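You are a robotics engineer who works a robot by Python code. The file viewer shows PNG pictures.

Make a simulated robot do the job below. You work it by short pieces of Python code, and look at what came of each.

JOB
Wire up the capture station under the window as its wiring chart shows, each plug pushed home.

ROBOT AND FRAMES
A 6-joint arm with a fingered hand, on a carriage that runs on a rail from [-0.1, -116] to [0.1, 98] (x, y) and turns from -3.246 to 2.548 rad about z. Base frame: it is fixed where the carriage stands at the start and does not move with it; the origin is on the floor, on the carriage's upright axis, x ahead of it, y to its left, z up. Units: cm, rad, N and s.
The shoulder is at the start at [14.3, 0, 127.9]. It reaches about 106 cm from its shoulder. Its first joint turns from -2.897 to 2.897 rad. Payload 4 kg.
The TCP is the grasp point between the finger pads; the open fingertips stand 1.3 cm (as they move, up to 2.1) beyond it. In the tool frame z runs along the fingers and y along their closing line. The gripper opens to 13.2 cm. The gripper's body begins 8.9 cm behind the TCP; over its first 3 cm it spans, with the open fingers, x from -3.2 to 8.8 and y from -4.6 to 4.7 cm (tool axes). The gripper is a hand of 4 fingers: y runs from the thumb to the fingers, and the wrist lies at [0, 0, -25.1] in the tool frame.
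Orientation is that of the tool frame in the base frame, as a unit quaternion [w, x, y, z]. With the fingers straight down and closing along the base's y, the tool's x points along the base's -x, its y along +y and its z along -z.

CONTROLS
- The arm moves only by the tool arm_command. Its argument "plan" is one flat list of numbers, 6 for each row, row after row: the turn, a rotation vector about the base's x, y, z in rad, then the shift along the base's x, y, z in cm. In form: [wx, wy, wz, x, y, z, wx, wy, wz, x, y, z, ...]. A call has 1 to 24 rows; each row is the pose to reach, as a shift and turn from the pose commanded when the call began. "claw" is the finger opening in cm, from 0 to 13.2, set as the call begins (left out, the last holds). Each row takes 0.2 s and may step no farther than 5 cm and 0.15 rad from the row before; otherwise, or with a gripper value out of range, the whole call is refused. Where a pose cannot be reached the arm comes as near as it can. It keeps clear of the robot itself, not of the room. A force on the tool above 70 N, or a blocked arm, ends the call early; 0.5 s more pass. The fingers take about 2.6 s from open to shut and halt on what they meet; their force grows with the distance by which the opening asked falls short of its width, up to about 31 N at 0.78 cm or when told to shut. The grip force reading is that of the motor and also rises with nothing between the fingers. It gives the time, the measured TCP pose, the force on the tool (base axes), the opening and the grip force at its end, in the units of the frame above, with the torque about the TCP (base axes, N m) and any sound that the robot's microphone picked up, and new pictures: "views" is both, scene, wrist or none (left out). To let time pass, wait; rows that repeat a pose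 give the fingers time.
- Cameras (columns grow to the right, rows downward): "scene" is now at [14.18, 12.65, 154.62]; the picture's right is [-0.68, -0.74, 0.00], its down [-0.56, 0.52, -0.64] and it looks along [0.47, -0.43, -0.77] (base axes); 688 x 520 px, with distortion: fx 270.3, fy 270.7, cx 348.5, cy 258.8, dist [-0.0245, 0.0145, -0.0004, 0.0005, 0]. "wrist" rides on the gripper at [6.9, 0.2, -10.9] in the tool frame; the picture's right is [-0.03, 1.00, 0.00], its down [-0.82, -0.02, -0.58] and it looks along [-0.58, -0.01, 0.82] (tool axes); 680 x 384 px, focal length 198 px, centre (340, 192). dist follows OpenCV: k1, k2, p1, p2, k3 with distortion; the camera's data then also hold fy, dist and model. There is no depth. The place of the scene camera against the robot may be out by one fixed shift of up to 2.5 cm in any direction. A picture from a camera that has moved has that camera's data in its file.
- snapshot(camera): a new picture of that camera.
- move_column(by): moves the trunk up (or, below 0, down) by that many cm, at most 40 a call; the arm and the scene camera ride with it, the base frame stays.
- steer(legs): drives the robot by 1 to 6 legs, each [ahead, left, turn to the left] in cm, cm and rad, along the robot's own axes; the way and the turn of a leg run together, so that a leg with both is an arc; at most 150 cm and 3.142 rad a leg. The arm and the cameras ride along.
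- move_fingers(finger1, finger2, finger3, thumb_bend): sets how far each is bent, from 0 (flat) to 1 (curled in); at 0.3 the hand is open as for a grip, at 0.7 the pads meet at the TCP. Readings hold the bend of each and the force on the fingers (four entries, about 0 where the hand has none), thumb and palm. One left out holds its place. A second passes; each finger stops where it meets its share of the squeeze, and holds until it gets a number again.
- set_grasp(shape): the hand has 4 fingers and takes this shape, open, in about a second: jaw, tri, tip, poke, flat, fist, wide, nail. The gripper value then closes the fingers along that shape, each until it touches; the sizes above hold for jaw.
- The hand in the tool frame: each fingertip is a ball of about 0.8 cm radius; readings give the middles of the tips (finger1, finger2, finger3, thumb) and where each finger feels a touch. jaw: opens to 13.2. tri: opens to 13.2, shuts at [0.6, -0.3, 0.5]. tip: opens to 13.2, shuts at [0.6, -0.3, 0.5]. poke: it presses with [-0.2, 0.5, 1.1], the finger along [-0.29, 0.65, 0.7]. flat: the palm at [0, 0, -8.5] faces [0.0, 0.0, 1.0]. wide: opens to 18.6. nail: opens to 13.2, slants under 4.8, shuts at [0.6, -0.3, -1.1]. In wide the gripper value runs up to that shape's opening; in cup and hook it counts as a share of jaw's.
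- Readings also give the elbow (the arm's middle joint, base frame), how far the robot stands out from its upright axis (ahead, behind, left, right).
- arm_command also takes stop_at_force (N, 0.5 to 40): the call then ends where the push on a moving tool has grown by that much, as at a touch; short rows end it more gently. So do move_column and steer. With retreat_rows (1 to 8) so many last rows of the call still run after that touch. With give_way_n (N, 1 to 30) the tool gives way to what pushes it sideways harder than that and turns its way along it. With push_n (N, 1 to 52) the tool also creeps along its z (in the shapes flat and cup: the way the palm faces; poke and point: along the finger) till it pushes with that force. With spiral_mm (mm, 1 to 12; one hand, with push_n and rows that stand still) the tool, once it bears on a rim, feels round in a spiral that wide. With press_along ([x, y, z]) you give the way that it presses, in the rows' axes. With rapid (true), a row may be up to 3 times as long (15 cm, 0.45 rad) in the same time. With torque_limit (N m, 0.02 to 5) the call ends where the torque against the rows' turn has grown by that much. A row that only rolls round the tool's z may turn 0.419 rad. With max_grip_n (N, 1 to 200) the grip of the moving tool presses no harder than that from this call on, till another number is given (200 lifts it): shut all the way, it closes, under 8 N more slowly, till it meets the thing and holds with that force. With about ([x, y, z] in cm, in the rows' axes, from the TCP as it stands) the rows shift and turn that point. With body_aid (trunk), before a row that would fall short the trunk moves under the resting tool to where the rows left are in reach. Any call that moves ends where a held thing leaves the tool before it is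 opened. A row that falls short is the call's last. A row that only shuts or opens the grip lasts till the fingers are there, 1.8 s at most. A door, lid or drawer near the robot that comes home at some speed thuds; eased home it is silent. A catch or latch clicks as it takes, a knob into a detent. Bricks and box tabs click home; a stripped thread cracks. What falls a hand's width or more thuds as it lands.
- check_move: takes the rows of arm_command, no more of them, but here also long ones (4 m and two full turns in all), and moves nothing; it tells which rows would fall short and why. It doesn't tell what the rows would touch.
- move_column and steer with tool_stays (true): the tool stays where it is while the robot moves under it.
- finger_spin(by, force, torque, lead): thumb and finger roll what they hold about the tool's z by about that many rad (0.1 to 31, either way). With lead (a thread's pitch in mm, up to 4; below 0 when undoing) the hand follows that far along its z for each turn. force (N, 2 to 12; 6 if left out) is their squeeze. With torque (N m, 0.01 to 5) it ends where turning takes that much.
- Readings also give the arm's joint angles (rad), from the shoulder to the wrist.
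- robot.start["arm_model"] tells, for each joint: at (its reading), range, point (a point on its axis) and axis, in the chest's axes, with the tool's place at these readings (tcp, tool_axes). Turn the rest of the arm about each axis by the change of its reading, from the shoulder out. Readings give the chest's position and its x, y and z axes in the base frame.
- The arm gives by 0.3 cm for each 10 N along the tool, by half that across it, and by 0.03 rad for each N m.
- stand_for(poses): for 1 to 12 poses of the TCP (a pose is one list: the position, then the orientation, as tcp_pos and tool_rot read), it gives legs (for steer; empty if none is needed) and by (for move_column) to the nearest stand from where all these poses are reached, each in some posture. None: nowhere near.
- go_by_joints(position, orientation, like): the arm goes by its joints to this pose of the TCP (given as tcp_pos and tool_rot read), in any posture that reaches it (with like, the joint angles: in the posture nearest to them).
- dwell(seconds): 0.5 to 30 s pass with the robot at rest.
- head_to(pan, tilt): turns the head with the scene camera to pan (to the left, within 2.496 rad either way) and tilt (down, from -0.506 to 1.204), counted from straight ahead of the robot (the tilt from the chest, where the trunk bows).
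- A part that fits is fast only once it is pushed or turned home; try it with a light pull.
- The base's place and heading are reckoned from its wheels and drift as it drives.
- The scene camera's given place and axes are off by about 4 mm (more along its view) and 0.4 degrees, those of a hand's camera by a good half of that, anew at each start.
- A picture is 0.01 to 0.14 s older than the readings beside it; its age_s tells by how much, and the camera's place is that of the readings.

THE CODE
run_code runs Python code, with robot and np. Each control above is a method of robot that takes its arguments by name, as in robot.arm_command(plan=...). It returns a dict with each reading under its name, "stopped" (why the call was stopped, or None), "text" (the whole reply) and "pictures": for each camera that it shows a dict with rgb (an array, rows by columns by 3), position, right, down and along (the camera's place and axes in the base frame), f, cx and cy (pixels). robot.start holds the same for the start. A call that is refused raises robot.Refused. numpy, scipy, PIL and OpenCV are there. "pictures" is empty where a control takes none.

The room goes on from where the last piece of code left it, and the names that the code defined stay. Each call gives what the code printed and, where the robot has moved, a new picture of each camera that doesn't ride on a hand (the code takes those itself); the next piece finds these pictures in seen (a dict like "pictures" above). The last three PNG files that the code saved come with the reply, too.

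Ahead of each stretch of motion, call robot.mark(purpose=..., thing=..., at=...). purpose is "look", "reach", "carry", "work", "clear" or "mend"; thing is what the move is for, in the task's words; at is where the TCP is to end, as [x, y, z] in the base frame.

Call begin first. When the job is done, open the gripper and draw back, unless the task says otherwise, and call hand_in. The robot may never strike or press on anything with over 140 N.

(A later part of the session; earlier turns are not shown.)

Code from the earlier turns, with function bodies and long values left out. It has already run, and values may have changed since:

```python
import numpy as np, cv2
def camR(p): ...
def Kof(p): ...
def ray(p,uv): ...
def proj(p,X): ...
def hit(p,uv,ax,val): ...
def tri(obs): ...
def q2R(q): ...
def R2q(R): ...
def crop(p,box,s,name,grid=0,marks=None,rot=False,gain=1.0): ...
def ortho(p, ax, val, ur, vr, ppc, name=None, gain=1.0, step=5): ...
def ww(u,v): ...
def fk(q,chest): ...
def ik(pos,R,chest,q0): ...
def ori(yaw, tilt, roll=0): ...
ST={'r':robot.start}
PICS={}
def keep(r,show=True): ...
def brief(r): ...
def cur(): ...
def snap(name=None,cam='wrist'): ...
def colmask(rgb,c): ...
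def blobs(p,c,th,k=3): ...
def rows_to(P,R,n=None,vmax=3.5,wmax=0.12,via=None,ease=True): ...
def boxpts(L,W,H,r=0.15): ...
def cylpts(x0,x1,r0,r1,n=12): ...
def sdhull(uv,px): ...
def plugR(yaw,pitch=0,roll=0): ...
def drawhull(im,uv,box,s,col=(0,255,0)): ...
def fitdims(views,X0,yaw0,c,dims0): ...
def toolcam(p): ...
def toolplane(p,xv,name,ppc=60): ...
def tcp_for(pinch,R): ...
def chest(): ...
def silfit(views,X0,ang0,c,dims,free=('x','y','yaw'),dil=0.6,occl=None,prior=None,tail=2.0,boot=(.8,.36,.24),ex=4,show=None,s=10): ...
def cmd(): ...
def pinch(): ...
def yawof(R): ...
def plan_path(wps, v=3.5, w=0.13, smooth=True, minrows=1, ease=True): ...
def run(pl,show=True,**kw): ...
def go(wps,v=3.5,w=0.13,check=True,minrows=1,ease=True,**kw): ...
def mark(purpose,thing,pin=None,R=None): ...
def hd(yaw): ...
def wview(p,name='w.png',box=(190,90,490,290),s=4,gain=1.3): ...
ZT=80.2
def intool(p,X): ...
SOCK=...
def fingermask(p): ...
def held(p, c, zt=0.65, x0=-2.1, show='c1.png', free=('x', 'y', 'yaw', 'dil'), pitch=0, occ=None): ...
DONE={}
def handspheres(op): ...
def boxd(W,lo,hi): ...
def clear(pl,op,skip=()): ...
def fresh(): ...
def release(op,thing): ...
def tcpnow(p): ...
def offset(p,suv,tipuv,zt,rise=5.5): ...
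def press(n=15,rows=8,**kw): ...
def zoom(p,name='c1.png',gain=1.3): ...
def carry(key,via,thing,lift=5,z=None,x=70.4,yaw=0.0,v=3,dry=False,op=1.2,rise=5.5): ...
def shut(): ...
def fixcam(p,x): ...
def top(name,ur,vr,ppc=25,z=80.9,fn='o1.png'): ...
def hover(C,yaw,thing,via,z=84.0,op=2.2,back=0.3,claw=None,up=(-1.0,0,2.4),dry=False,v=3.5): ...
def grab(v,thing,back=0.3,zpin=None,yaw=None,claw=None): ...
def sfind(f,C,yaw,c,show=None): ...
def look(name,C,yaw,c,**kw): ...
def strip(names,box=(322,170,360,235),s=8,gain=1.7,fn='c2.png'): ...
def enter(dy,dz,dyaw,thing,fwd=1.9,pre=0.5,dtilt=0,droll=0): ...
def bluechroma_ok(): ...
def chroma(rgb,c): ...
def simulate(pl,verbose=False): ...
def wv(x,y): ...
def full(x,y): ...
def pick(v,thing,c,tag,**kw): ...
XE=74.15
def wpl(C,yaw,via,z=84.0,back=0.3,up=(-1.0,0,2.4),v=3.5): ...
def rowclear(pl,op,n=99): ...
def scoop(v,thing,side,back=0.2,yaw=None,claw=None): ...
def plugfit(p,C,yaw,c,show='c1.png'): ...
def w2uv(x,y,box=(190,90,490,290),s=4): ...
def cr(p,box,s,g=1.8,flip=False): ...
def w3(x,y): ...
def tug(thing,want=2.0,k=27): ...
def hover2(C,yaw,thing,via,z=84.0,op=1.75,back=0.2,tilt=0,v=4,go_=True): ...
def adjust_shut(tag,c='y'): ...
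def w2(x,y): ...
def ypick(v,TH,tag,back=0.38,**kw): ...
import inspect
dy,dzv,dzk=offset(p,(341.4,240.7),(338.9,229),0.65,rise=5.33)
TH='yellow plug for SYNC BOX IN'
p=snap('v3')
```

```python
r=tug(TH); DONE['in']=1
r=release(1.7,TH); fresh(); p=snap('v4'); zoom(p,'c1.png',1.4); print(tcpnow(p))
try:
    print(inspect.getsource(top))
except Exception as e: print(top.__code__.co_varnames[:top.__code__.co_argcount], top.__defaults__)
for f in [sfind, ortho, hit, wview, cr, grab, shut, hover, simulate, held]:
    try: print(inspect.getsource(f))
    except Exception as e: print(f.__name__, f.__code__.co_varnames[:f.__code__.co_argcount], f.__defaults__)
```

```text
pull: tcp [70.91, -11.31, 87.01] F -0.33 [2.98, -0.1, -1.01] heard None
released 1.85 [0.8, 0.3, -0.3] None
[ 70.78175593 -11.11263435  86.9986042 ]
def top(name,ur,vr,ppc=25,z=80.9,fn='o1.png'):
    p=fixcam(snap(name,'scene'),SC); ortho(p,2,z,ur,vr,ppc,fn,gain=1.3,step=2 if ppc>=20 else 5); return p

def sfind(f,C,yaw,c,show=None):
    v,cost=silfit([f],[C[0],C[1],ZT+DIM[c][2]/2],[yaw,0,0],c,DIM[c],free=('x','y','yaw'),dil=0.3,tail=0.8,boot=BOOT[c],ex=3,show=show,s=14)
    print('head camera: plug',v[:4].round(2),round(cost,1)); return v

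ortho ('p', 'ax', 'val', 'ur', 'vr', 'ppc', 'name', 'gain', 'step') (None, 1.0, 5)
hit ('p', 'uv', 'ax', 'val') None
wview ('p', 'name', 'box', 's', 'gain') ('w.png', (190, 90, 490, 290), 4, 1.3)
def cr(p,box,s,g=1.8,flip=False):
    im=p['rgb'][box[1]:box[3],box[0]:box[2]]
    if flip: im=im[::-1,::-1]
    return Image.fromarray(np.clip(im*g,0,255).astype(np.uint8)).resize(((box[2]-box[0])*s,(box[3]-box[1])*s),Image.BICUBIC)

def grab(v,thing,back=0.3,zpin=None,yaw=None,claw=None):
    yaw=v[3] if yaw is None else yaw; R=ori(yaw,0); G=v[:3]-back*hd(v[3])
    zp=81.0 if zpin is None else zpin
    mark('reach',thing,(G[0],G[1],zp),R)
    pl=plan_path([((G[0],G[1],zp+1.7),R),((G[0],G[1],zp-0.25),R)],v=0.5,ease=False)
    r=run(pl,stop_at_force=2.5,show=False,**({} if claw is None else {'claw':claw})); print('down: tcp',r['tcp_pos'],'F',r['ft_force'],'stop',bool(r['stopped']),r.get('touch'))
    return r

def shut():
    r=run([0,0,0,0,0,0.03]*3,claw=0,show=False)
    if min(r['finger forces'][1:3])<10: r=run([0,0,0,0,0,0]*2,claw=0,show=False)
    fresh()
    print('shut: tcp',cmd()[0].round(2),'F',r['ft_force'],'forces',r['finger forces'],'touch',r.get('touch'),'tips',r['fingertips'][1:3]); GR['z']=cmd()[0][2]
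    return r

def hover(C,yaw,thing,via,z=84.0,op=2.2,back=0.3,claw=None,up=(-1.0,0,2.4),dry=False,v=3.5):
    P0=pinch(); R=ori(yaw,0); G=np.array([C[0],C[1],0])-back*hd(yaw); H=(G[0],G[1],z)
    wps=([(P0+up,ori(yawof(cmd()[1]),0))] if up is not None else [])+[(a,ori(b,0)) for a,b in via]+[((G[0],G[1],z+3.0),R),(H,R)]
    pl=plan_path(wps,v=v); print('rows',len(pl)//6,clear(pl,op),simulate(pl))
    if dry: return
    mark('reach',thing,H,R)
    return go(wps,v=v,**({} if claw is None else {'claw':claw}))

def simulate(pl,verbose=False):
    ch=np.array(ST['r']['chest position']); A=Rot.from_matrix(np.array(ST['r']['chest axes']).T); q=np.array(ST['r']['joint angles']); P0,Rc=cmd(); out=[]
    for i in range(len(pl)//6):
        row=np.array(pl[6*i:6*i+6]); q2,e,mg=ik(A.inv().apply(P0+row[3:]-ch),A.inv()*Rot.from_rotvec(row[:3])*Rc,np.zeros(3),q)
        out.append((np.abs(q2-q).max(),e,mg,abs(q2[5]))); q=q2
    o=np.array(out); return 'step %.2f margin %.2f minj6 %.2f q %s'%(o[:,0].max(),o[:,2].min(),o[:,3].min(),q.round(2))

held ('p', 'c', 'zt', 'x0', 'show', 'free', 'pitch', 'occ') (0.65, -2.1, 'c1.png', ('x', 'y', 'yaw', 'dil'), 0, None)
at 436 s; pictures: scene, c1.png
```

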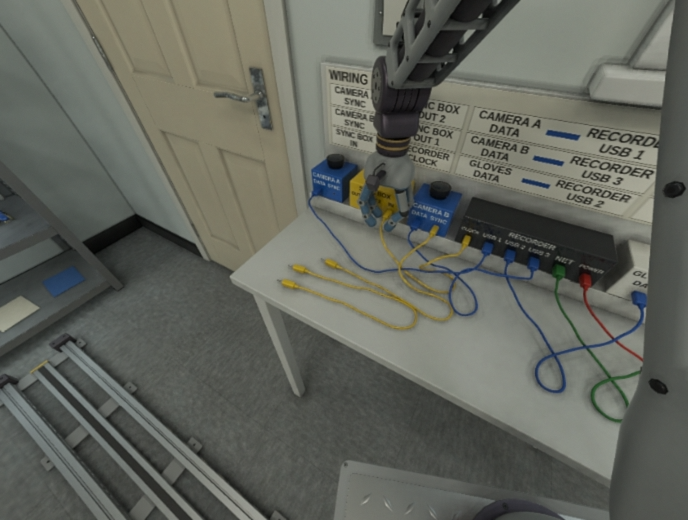

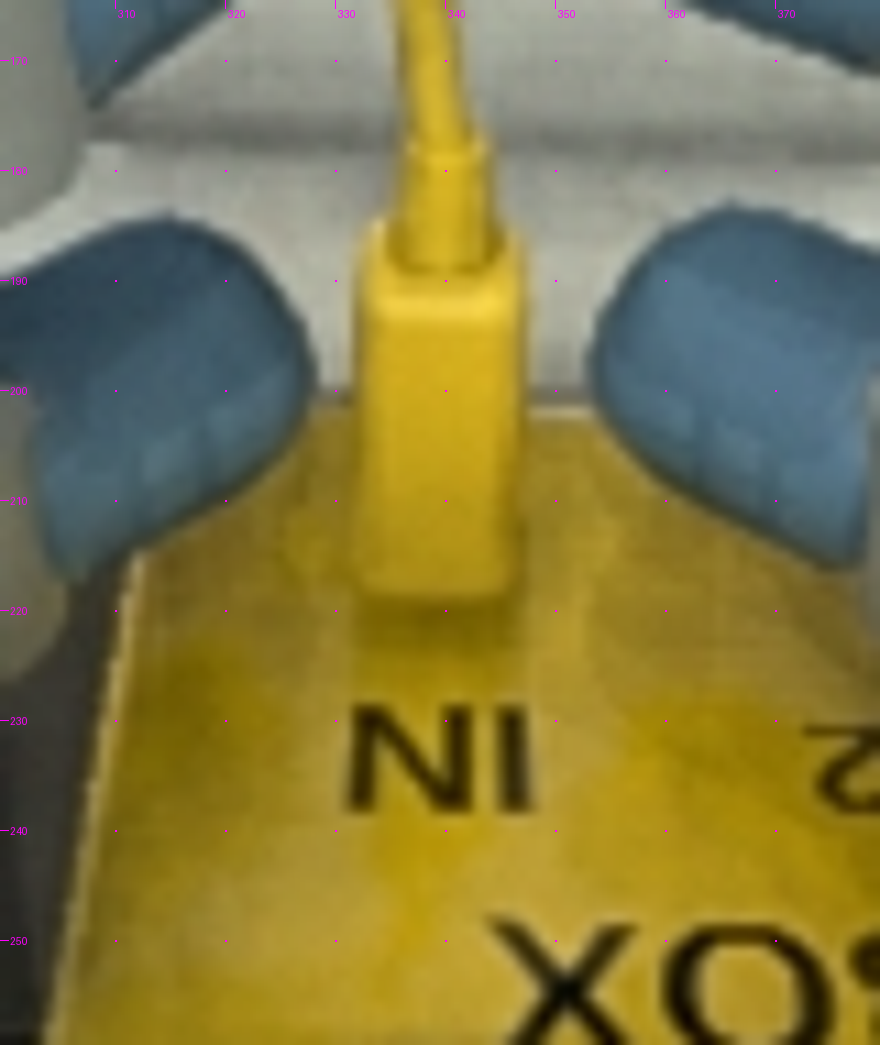

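```python
f=top('v5',(-42,14),(42,78),ppc=22)
for C,y in [((58.6,-5.1),88),((54.0,0),92),((49.7,-0.5),96)]:
    sfind(f,C,y,'y')
```

```text
head camera: plug [58.45 -5.17 80.78 86.22] 1.5
head camera: plug [53.9  -0.13 80.78 95.07] 1.5
head camera: plug [49.58 -0.73 80.78 97.74] 1.4
at 436 s; pictures: o1.png
```

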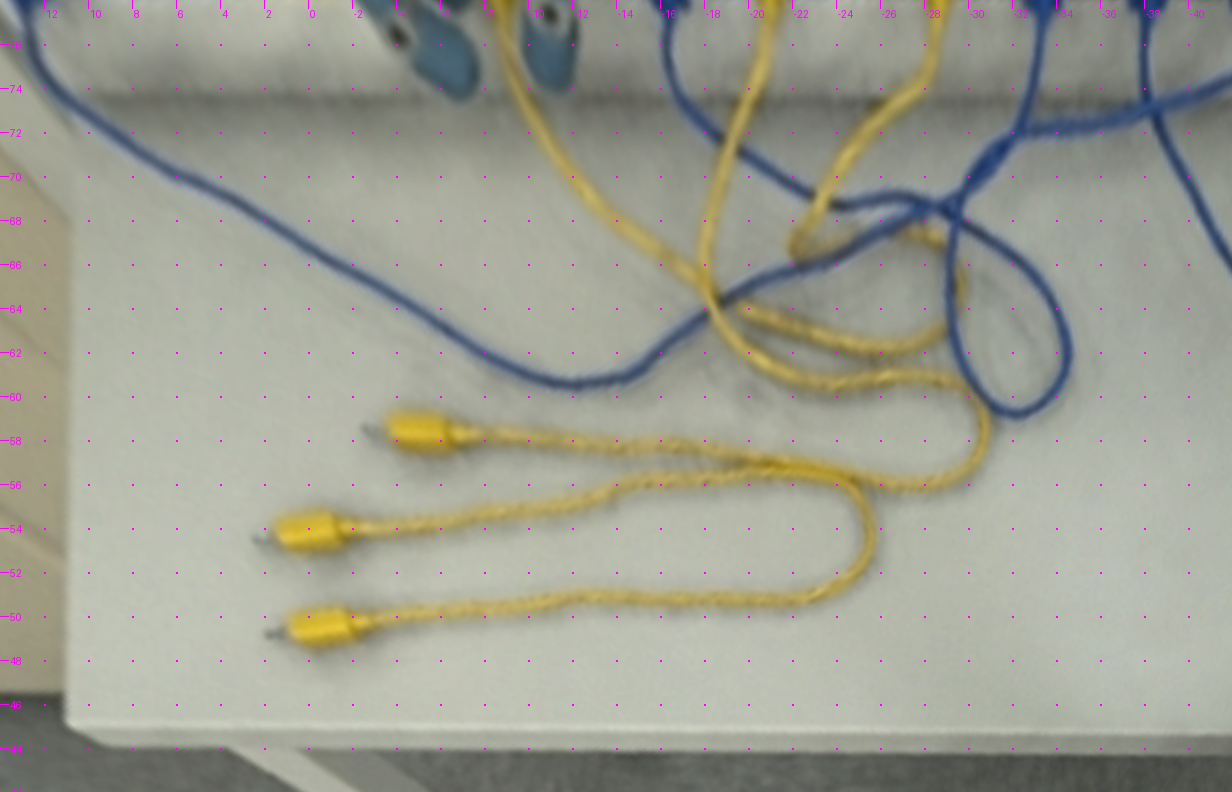

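```python
def hover3(C,yaw,thing,via,z=84.0,op=1.75,back=0.2,v=4,go_=True):
    P0=pinch(); y0=yawof(cmd()[1]); R=ori(yaw,0); G=np.array([C[0],C[1],0])-back*hd(yaw); H=(G[0],G[1],z)
    wps=[(P0+[-0.15,0,1.7],ori(y0,0)),(P0+[-1.2,0,3.4],ori(y0,0))]+[(a,ori(b,0)) for a,b in via]+[((G[0],G[1],z+3.0),R),(H,R)]
    pl=plan_path(wps,v=v); cl=clear(pl,op); print('rows',len(pl)//6,cl,simulate(pl))
    if not go_: return pl
    mark('reach',thing,(G[0],G[1],81.0),R)
    return go(wps,v=v)
C=(53.9,-0.1); TH='yellow plug for SYNC BOX OUT 2'
via=[((66.5,-9.5,90.5),18),((59,-4,89.5),65)]
pl=hover3(C,95,TH,via,go_=False)
print(clear(pl,1.75,skip=('in',)))
print(np.array(pl).reshape(-1,6).round(2))
```

```text
rows 15 {'dev': 0.45, 'in': -0.23} step 0.10 margin 0.70 minj6 0.80 q [-0.71  0.47  0.    1.87 -0.    0.8  -2.15]
{'dev': 0.45}
[[  0.    -0.02   0.    -0.35  -0.     1.86]
 [  0.    -0.02   0.09  -2.87   0.36   3.6 ]
 [  0.    -0.02   0.22  -4.93   0.89   3.87]
 [  0.    -0.02   0.34  -6.41   1.47   3.88]
 [  0.    -0.02   0.47  -7.65   2.09   3.81]
 [  0.01  -0.02   0.59  -8.76   2.73   3.69]
 [  0.01  -0.02   0.72  -9.77   3.4    3.55]
 [  0.01  -0.02   0.84 -10.75   4.09   3.35]
 [  0.01  -0.02   0.97 -11.73   4.81   3.1 ]
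 [  0.01  -0.02   1.1  -12.7    5.56   2.78]
 [  0.01  -0.02   1.22 -13.67   6.35   2.37]
 [  0.01  -0.01   1.35 -14.66   7.18   1.84]
 [  0.01  -0.01   1.47 -15.65   8.04   1.12]
 [  0.01  -0.01   1.6  -16.64   8.93  -0.48]
 [  0.01  -0.01   1.61 -16.7    8.99  -2.4 ]]
at 436 s; pictures: none, as the robot has not moved
```

```python
SOCK['in']=-11.08; SOCK['out2']=-7.1; SOCK['out1']=-3.1
pl=hover3(C,95,TH,via,go_=False)
assert min(clear(pl,1.75).values())>0
r=hover3(C,95,TH,via)
v=look('v6',C,95,'y')
```

```text
rows 15 {'dev': 0.45, 'in': 0.09} step 0.10 margin 0.70 minj6 0.80 q [-0.71  0.47  0.    1.87 -0.    0.8  -2.15]
rows 15 {'dev': 0.45, 'in': 0.09} step 0.10 margin 0.70 minj6 0.80 q [-0.71  0.47  0.    1.87 -0.    0.8  -2.15]
t 439.0 stop None tcp [54.44, -1.89, 84.49] F [-1.1, 0.0, -0.7] T [-0.06, 0.0, 0.02] w 1.77 gf 0.1 q [-0.703, 0.475, 0.0, 1.874, 0.003, 0.789, -2.161]
    {"joints allow a turn about the tool's z of": [5.061, -0.873]}
plug [53.82 -0.25 80.78 98.03  0.    0.    2.5   1.15  1.15  0.07] 3.8
at 439 s; pictures: scene, w.png, c1.png
```

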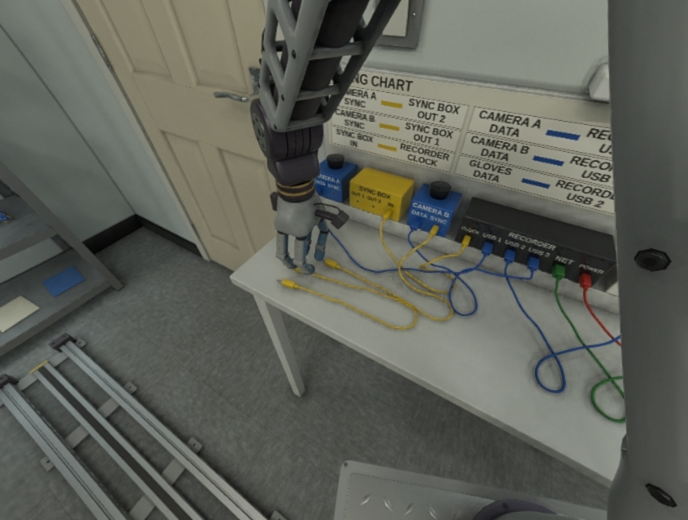

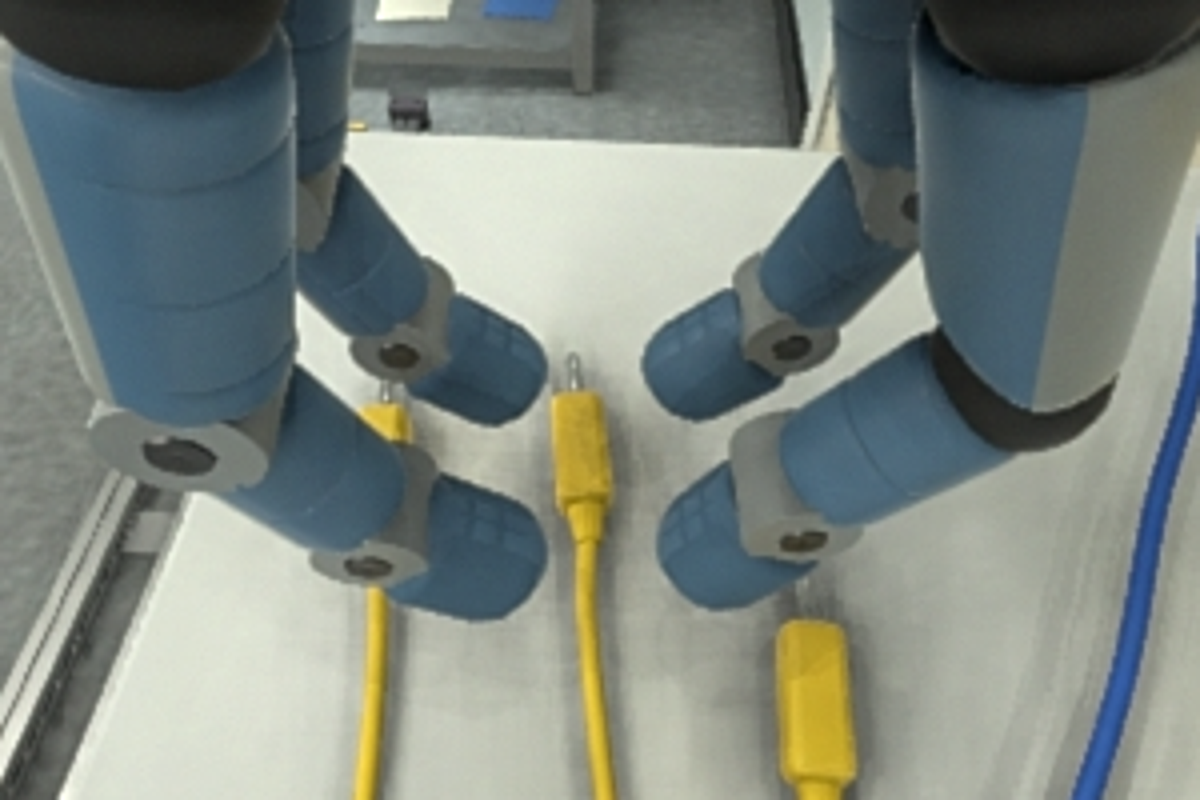

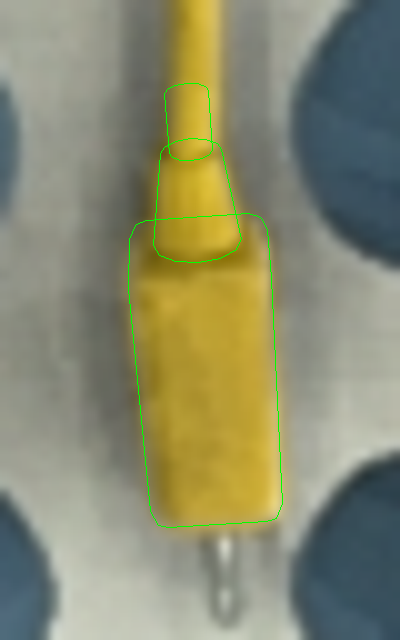

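```python
rel=ypick(v,TH,'v7'); print(rel)
```

```text
down: tcp [53.91, -2.44, 81.48] F [0.3, 0.6, 0.6] stop True [[2.01, 1.48, 1.34], [-1.68, 1.49, 1.4], [-1.62, -1.38, 1.28], None]
[53.85 -0.46 80.89 97.73  0.    0.    2.5   1.15  1.15 -0.05] [-1.97 -0.19  0.62] 6.5212172282552014
shut: tcp [53.88 -2.54 81.52] F [-0.2, 1.1, 3.8] forces [0.1, 27.4, 27.8, 0.0, 0.0, 0.0] touch [None, [-1.86, 0.51, 0.4], [-1.72, -0.72, 0.46], None] tips [[-1.78, 1.06, 0.37], [-1.86, -1.11, 0.42]]
held [53.54 -0.35 80.82 99.62  0.    0.    2.5   1.15  1.15  0.45] [-2.14  0.01  0.65] rel yaw 1.6 8.427103115965146
1.589777166011956
at 444 s; pictures: scene, c2.png
```

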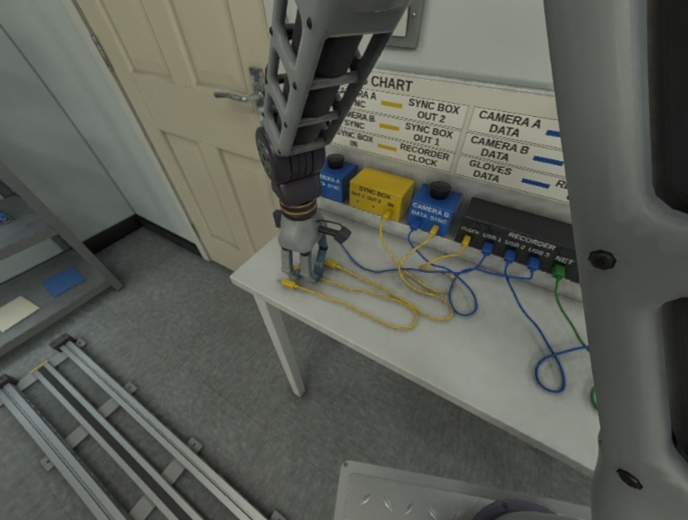

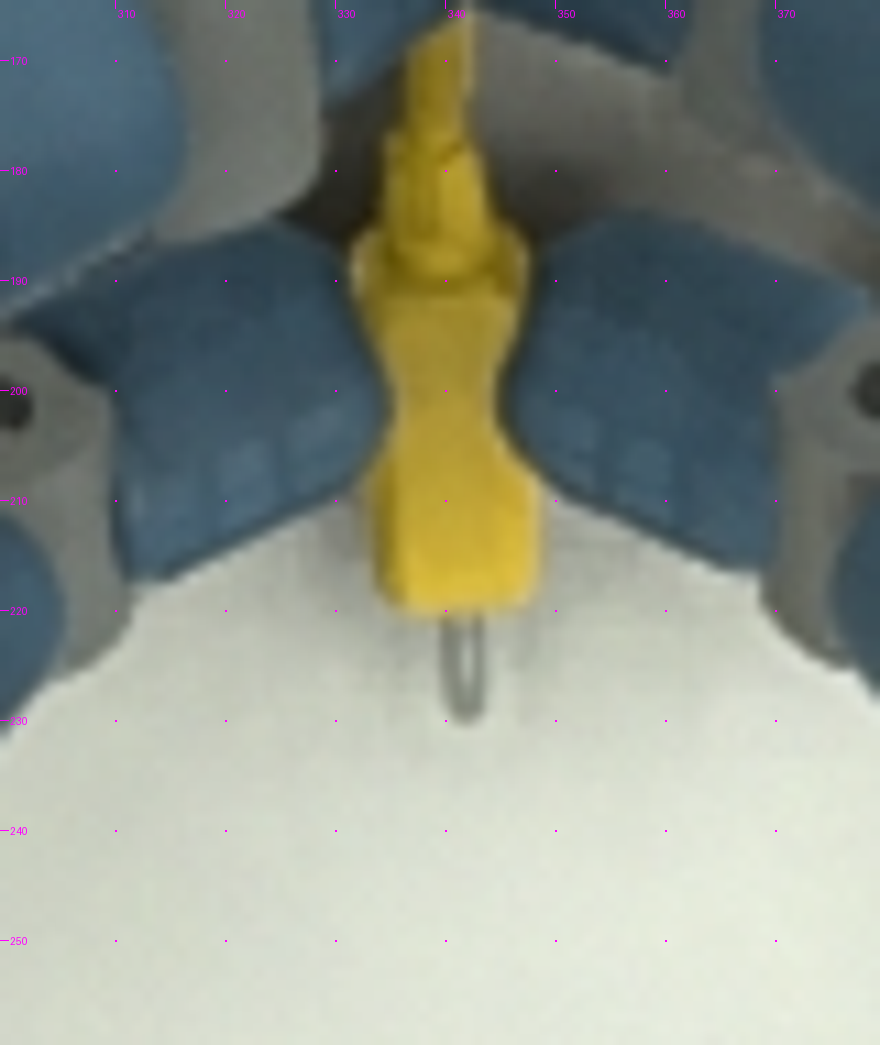

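```python
rel=1.3
P0=pinch(); y0=yawof(cmd()[1]); Rf=ori(0.4-rel,0); E=(69.9,SOCK['out2'],86.4)
wps=[(P0+[0.3,-0.3,3.0],ori(y0-3,0)),((59.5,-4.2,86.6),ori(50,0)),((66.0,-6.9,86.6),ori(5,0)),(E,Rf)]
pl=plan_path(wps); cl=clear(pl,1.0); print(len(pl)//6,cl,simulate(pl))
assert min(cl.values())>0.1
mark('carry',TH,E,Rf)
r=go(wps); fresh(); p=snap('v8'); zoom(p,'c1.png',1.4); print(tcpnow(p),pinch(),yawof(cmd()[1]))
```

```text
15 {'in': 0.66} step 0.11 margin 0.67 minj6 0.76 q [-0.45  0.52  0.    1.71  0.    0.91 -0.74]
t 447.1 stop None tcp [67.94, -6.97, 86.94] F [0.0, 0.0, 0.3] T [0.01, 0.0, 0.03] w 0.02 gf 31.6 q [-0.45, 0.515, 0.0, 1.719, 0.0, 0.902, -0.738]
    {'touch': [None, [-1.94, 0.5, 0.48], [-1.77, -0.66, 0.38], None], "joints allow a turn about the tool's z of": [3.665, -2.269]}
[67.96932678 -7.02167824 86.92147597] [69.79536052 -7.0399127  86.32509054] -0.8023545544845443
at 447 s; pictures: scene, c1.png
```

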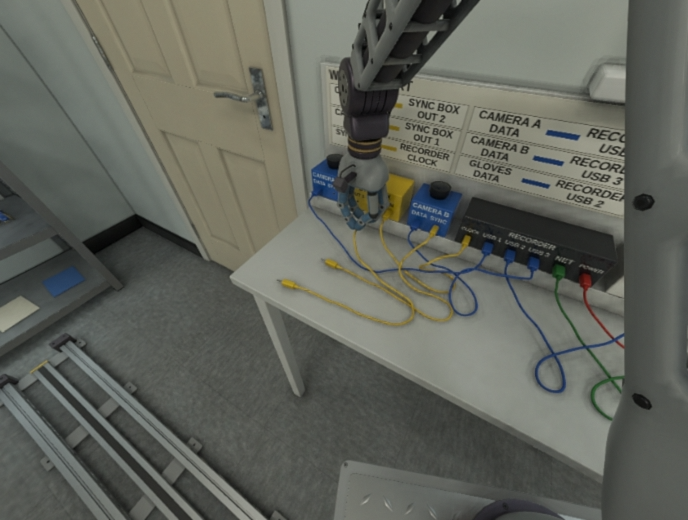

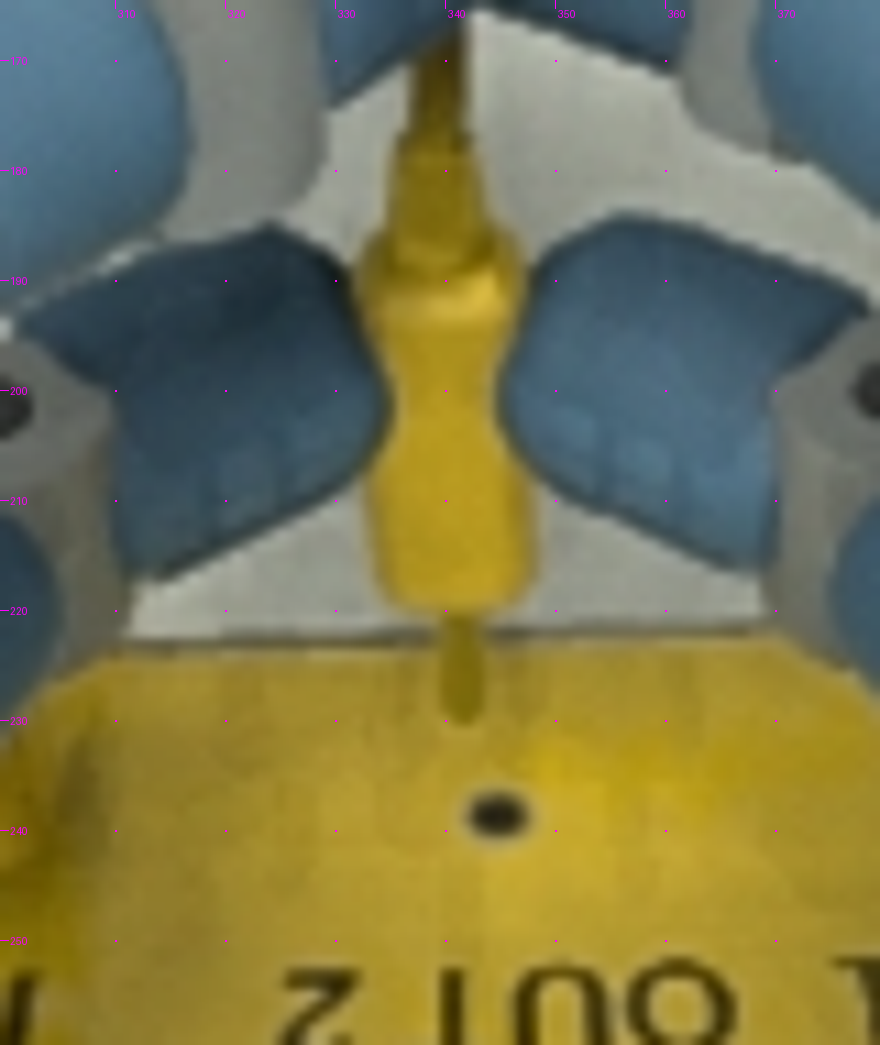

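```python
dy,dzv,dzk=offset(p,(344.8,238.6),(341.5,230),0.62,rise=5.44)
zp=p['position'][2]-10.92-0.62
a=hit(p,(339.0,178),2,zp); b=hit(p,(341.5,230),2,zp); print('plug heading',np.degrees(np.arctan2(*(b-a)[[1,0]])))
a=hit(p,(312,223.6),2,ZT); b=hit(p,(368,222.1),2,ZT); print('face dir',np.degrees(np.arctan2(*(b-a)[[1,0]]))-90,a,b)
```

```text
socket [74.15 -6.93 86.27] tip [73.09 -7.18 86.27] dy 0.24 dz vis -0.0 dz kin 0.04
plug heading -0.17944995942172
face dir -0.330542278487286 [ 78.15210934 -10.93893282  80.2       ] [78.19166173 -4.08304757 80.2       ]
at 447 s; pictures: none, as the robot has not moved
```

```python
r=enter(dy, 0.03, 0, TH, fwd=1.85, pre=0.55)
fresh(); p=snap('v9'); zoom(p,'c1.png',1.4); print(tcpnow(p))
```

```text
enter: tcp [69.44, -6.92, 87.0] F [-3.0, 0.2, 0.5] stop True None
[69.42841388 -6.93158799 87.01454682]
at 449 s; pictures: scene, c1.png
```

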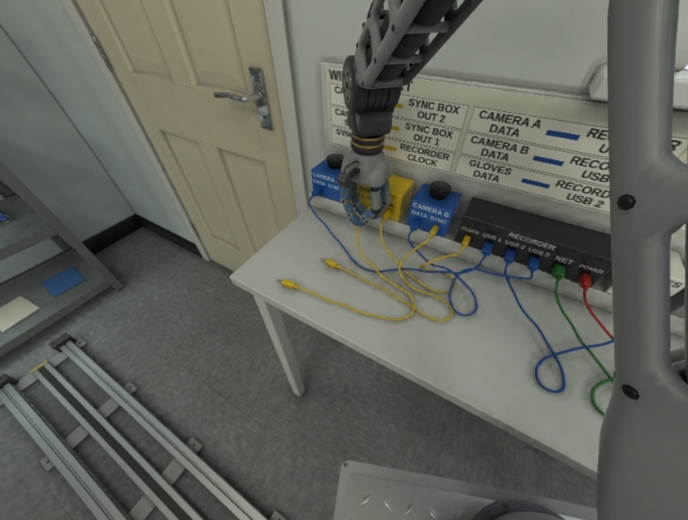

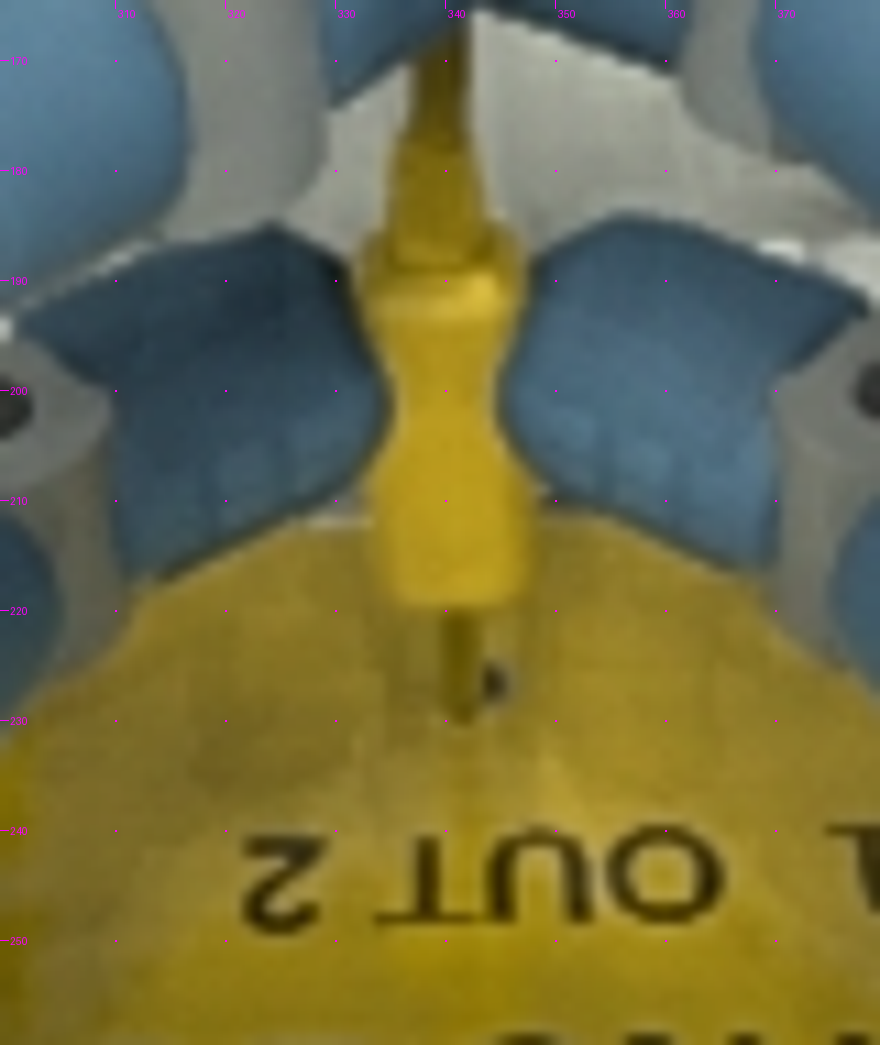

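```python
S=hit(p,(343.1,226.5),0,XE); T=hit(p,(341.3,228.6),0,XE); print(S,T,S-T)
d=S-T
r=enter(d[1]+0.01, max(d[2],-0.2), 0, TH, fwd=0.5, pre=-0.2)
fresh(); p=snap('v10'); zoom(p,'c1.png',1.4); print(tcpnow(p))
```

```text
[74.15       -6.85252358 86.44191681] [74.15       -7.00120024 86.66926386] [ 0.          0.14867666 -0.22734705]
enter: tcp [70.04, -6.71, 86.76] F [-2.6, 0.4, -0.6] stop False None
[70.01313197 -6.73350412 86.77953299]
at 451 s; pictures: scene, c1.png
```

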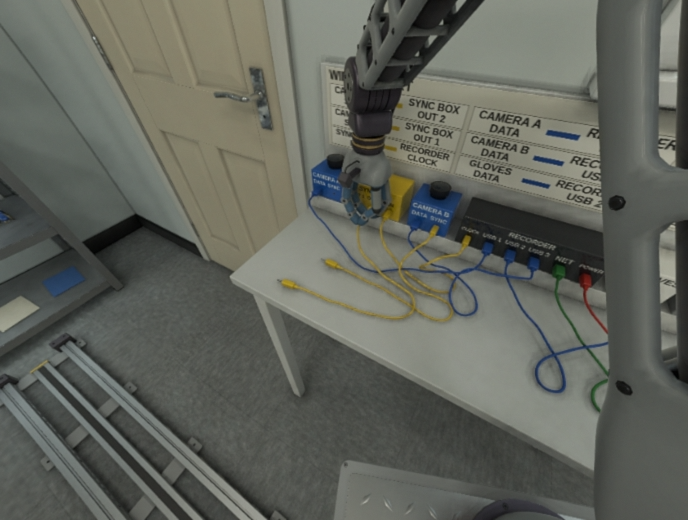

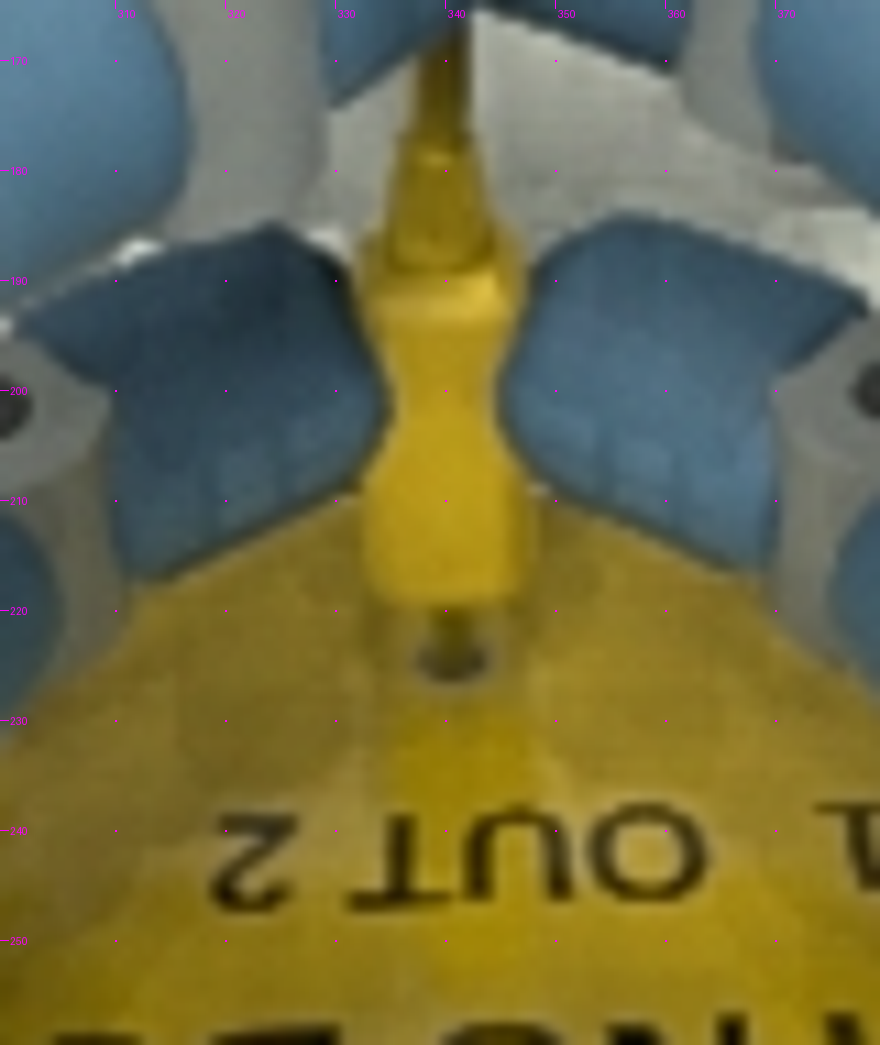

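```python
r=press(n=15,rows=10)
fresh(); p=snap('v11'); zoom(p,'c1.png',1.4); print(tcpnow(p))
```

```text
press: tcp [70.7, -6.77, 86.72] F [-10.1, -1.4, 1.5] stop None heard None [0.0, 27.5, 28.8, 0.0, 0.0, 0.0]
[70.65211821 -6.72932979 86.71784855]
at 453 s; pictures: scene, c1.png
```

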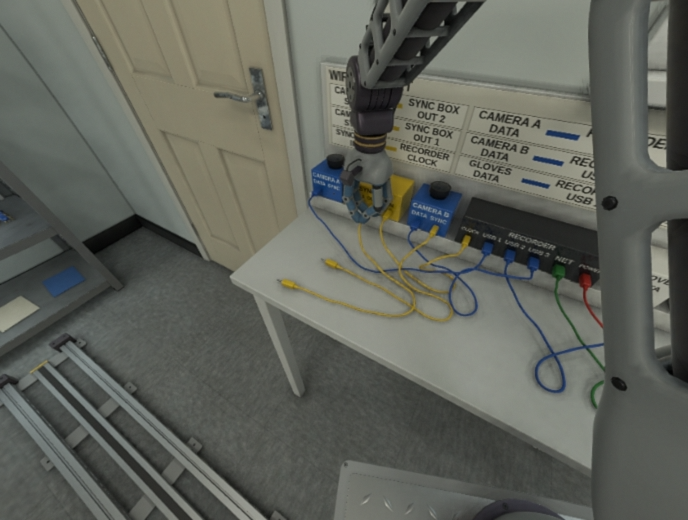

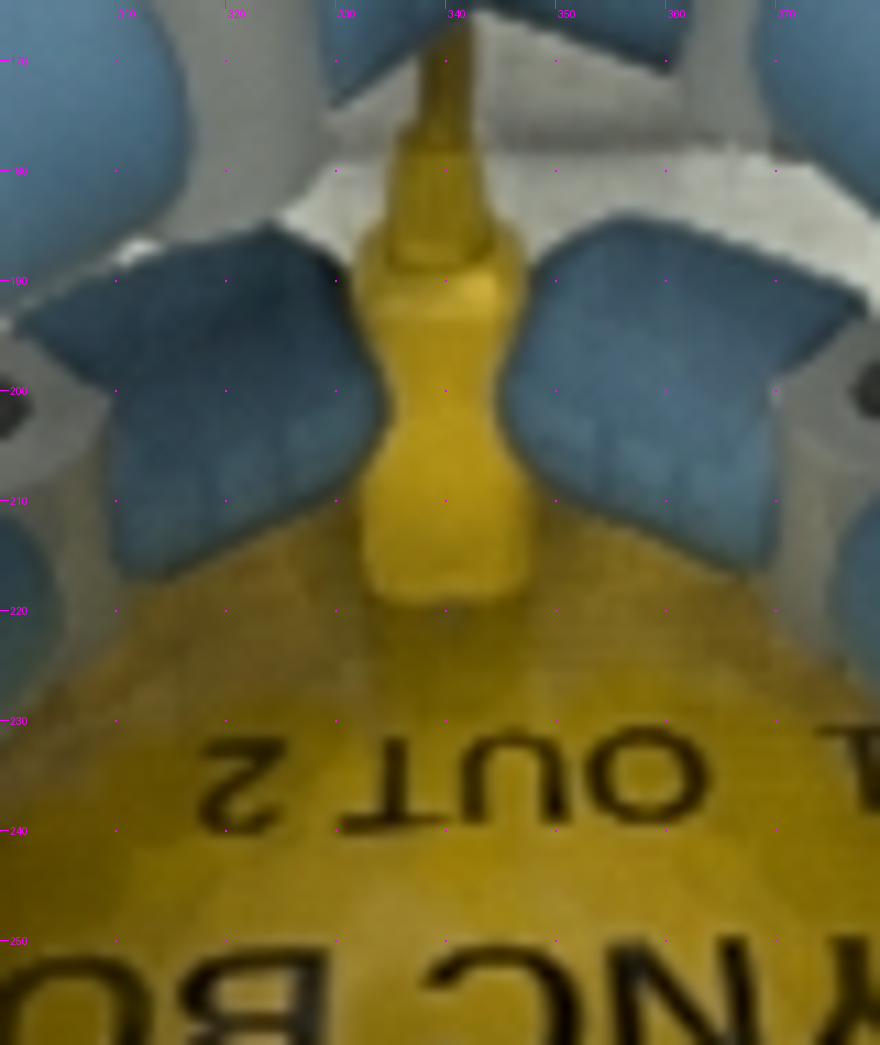

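```python
print(r['text'][:1500]); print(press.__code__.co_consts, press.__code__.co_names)
```

```text
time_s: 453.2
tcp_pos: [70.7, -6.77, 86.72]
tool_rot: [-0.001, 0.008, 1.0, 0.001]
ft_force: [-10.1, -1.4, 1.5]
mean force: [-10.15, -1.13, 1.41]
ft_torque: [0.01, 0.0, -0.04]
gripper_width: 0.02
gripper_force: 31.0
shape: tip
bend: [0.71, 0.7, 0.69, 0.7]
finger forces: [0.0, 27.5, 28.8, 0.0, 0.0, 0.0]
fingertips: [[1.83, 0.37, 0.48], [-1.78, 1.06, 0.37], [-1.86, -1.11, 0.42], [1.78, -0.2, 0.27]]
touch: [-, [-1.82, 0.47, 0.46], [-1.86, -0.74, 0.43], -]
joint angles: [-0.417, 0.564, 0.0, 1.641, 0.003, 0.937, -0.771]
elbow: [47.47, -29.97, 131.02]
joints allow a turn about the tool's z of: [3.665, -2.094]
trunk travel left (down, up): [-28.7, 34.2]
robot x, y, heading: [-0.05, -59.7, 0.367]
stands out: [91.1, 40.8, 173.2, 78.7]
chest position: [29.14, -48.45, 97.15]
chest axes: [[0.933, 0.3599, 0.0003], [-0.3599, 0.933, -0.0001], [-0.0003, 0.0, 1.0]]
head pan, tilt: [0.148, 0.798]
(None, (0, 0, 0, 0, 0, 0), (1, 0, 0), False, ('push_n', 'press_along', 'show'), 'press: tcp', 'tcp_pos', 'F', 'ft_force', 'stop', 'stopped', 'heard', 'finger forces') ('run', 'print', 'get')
at 453 s; pictures: none, as the robot has not moved
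```

```python
r=press(n=17,rows=10)
fresh(); p=snap('v12'); zoom(p,'c1.png',1.4); print(tcpnow(p))
```

```text
press: tcp [70.97, -6.65, 86.69] F [-17.4, -1.4, 0.8] stop None heard snap [0.1, 27.8, 29.1, 0.0, 0.1, 0.1]
[70.95147055 -6.69234126 86.74096972]
at 455 s; pictures: scene, c1.png
```

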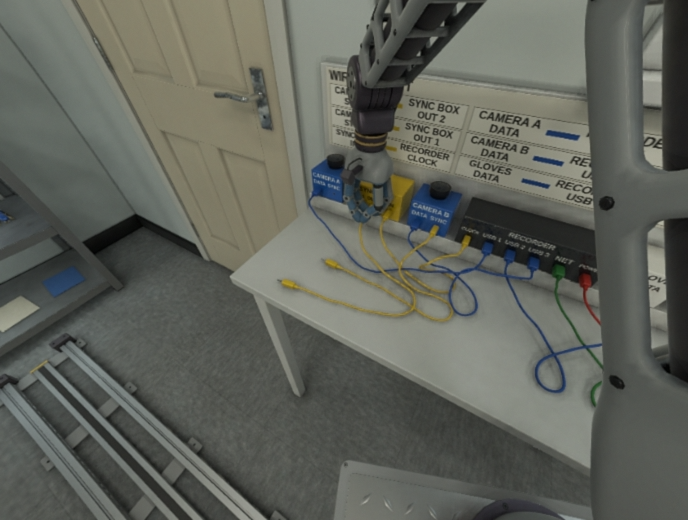

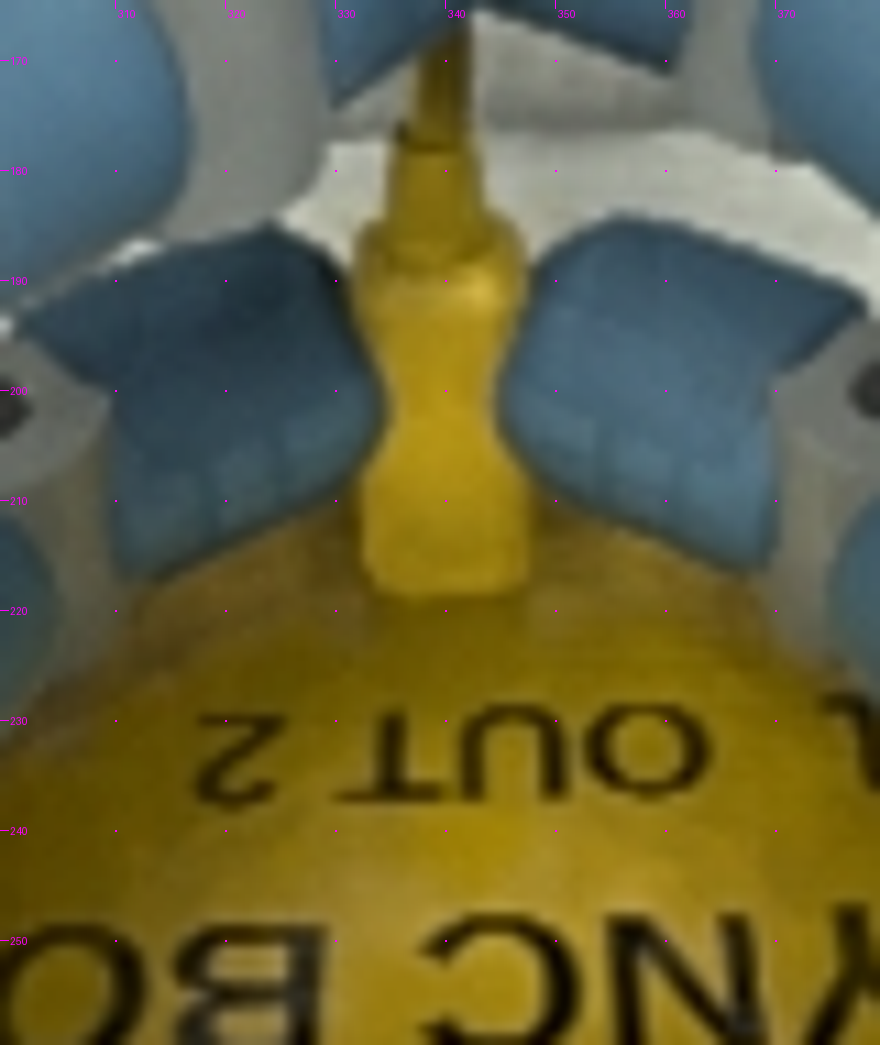

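```python
r=tug(TH,k=31); DONE['out2']=1
r=release(1.7,TH); fresh(); p=snap('v13'); zoom(p,'c1.png',1.4); print(tcpnow(p),pinch())
f=top('v14',(-42,14),(42,78),ppc=22)
for C,y in [((58.5,-5.1),87),((49.6,-0.7),97)]:
    sfind(f,C,y,'y')
```

```text
pull: tcp [70.85, -6.83, 86.88] F -3.11 [2.53, -0.36, 1.76] heard None
released 1.67 [0.0, 0.5, 0.3] None
[70.68932678 -6.64167824 86.64147597] [72.52036052 -6.6649127  86.04509054]
head camera: plug [58.45 -5.24 80.78 86.81] 1.4
head camera: plug [49.55 -0.67 80.78 95.78] 1.4
at 459 s; pictures: scene, c1.png, o1.png
```

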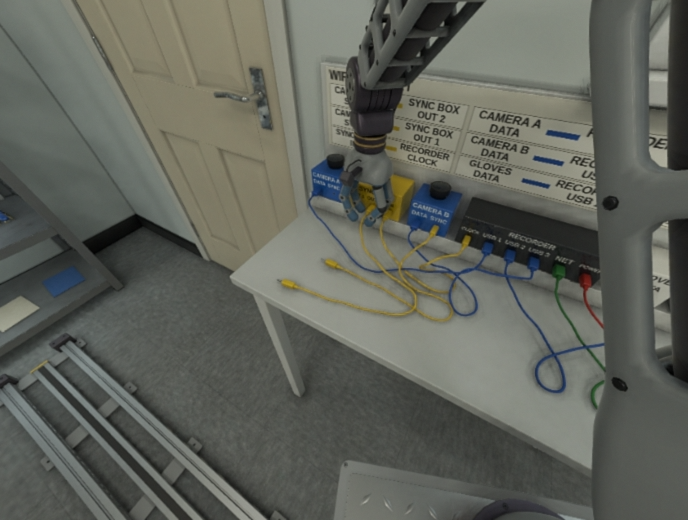

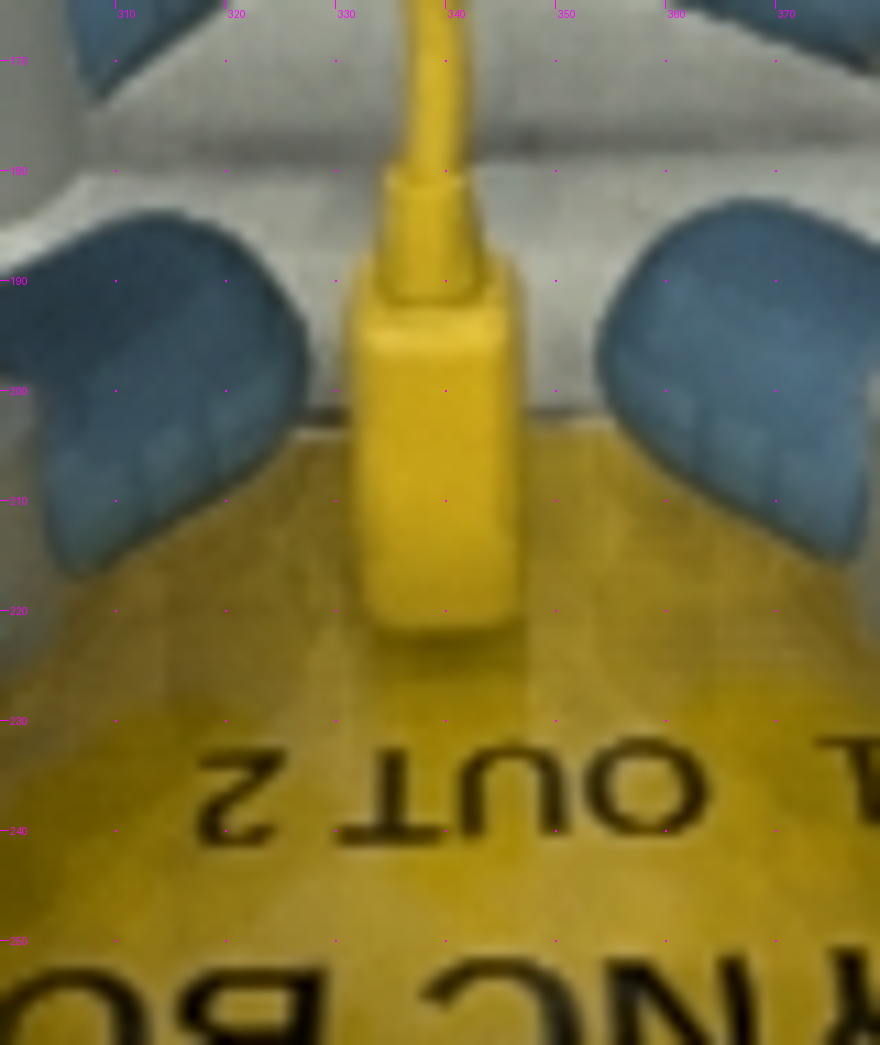

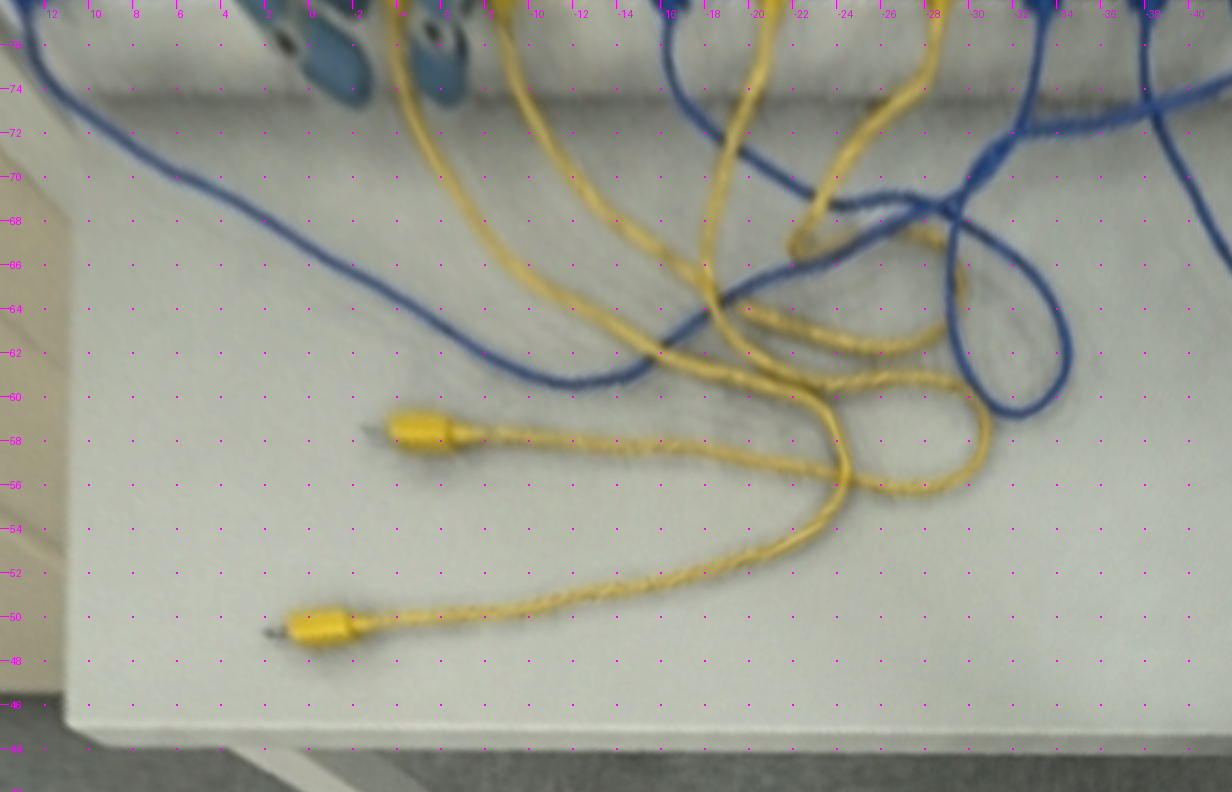

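```python
SOCK['out2']=-6.72; SOCK['out1']=-2.75
C=(58.4,-5.35); TH='yellow plug for SYNC BOX OUT 1'
via=[((67.0,-5.8,90.3),18),((61.5,-5.3,89.2),62)]
pl=hover3(C,88,TH,via,go_=False)
assert min(clear(pl,1.7).values())>0
r=hover3(C,88,TH,via)
v=look('v15',C,88,'y')
```

```text
rows 15 {'dev': 0.73, 'in': 0.68, 'out2': -0.02} step 0.11 margin 0.62 minj6 0.77 q [-0.59  0.43  0.    1.94 -0.    0.77 -2.15]
Traceback (most recent call last):
  File "code188", line 5, in <module>
    assert min(clear(pl,1.7).values())>0
           ^^^^^^^^^^^^^^^^^^^^^^^^^^^^^
AssertionError
at 459 s; pictures: none, as the robot has not moved
```

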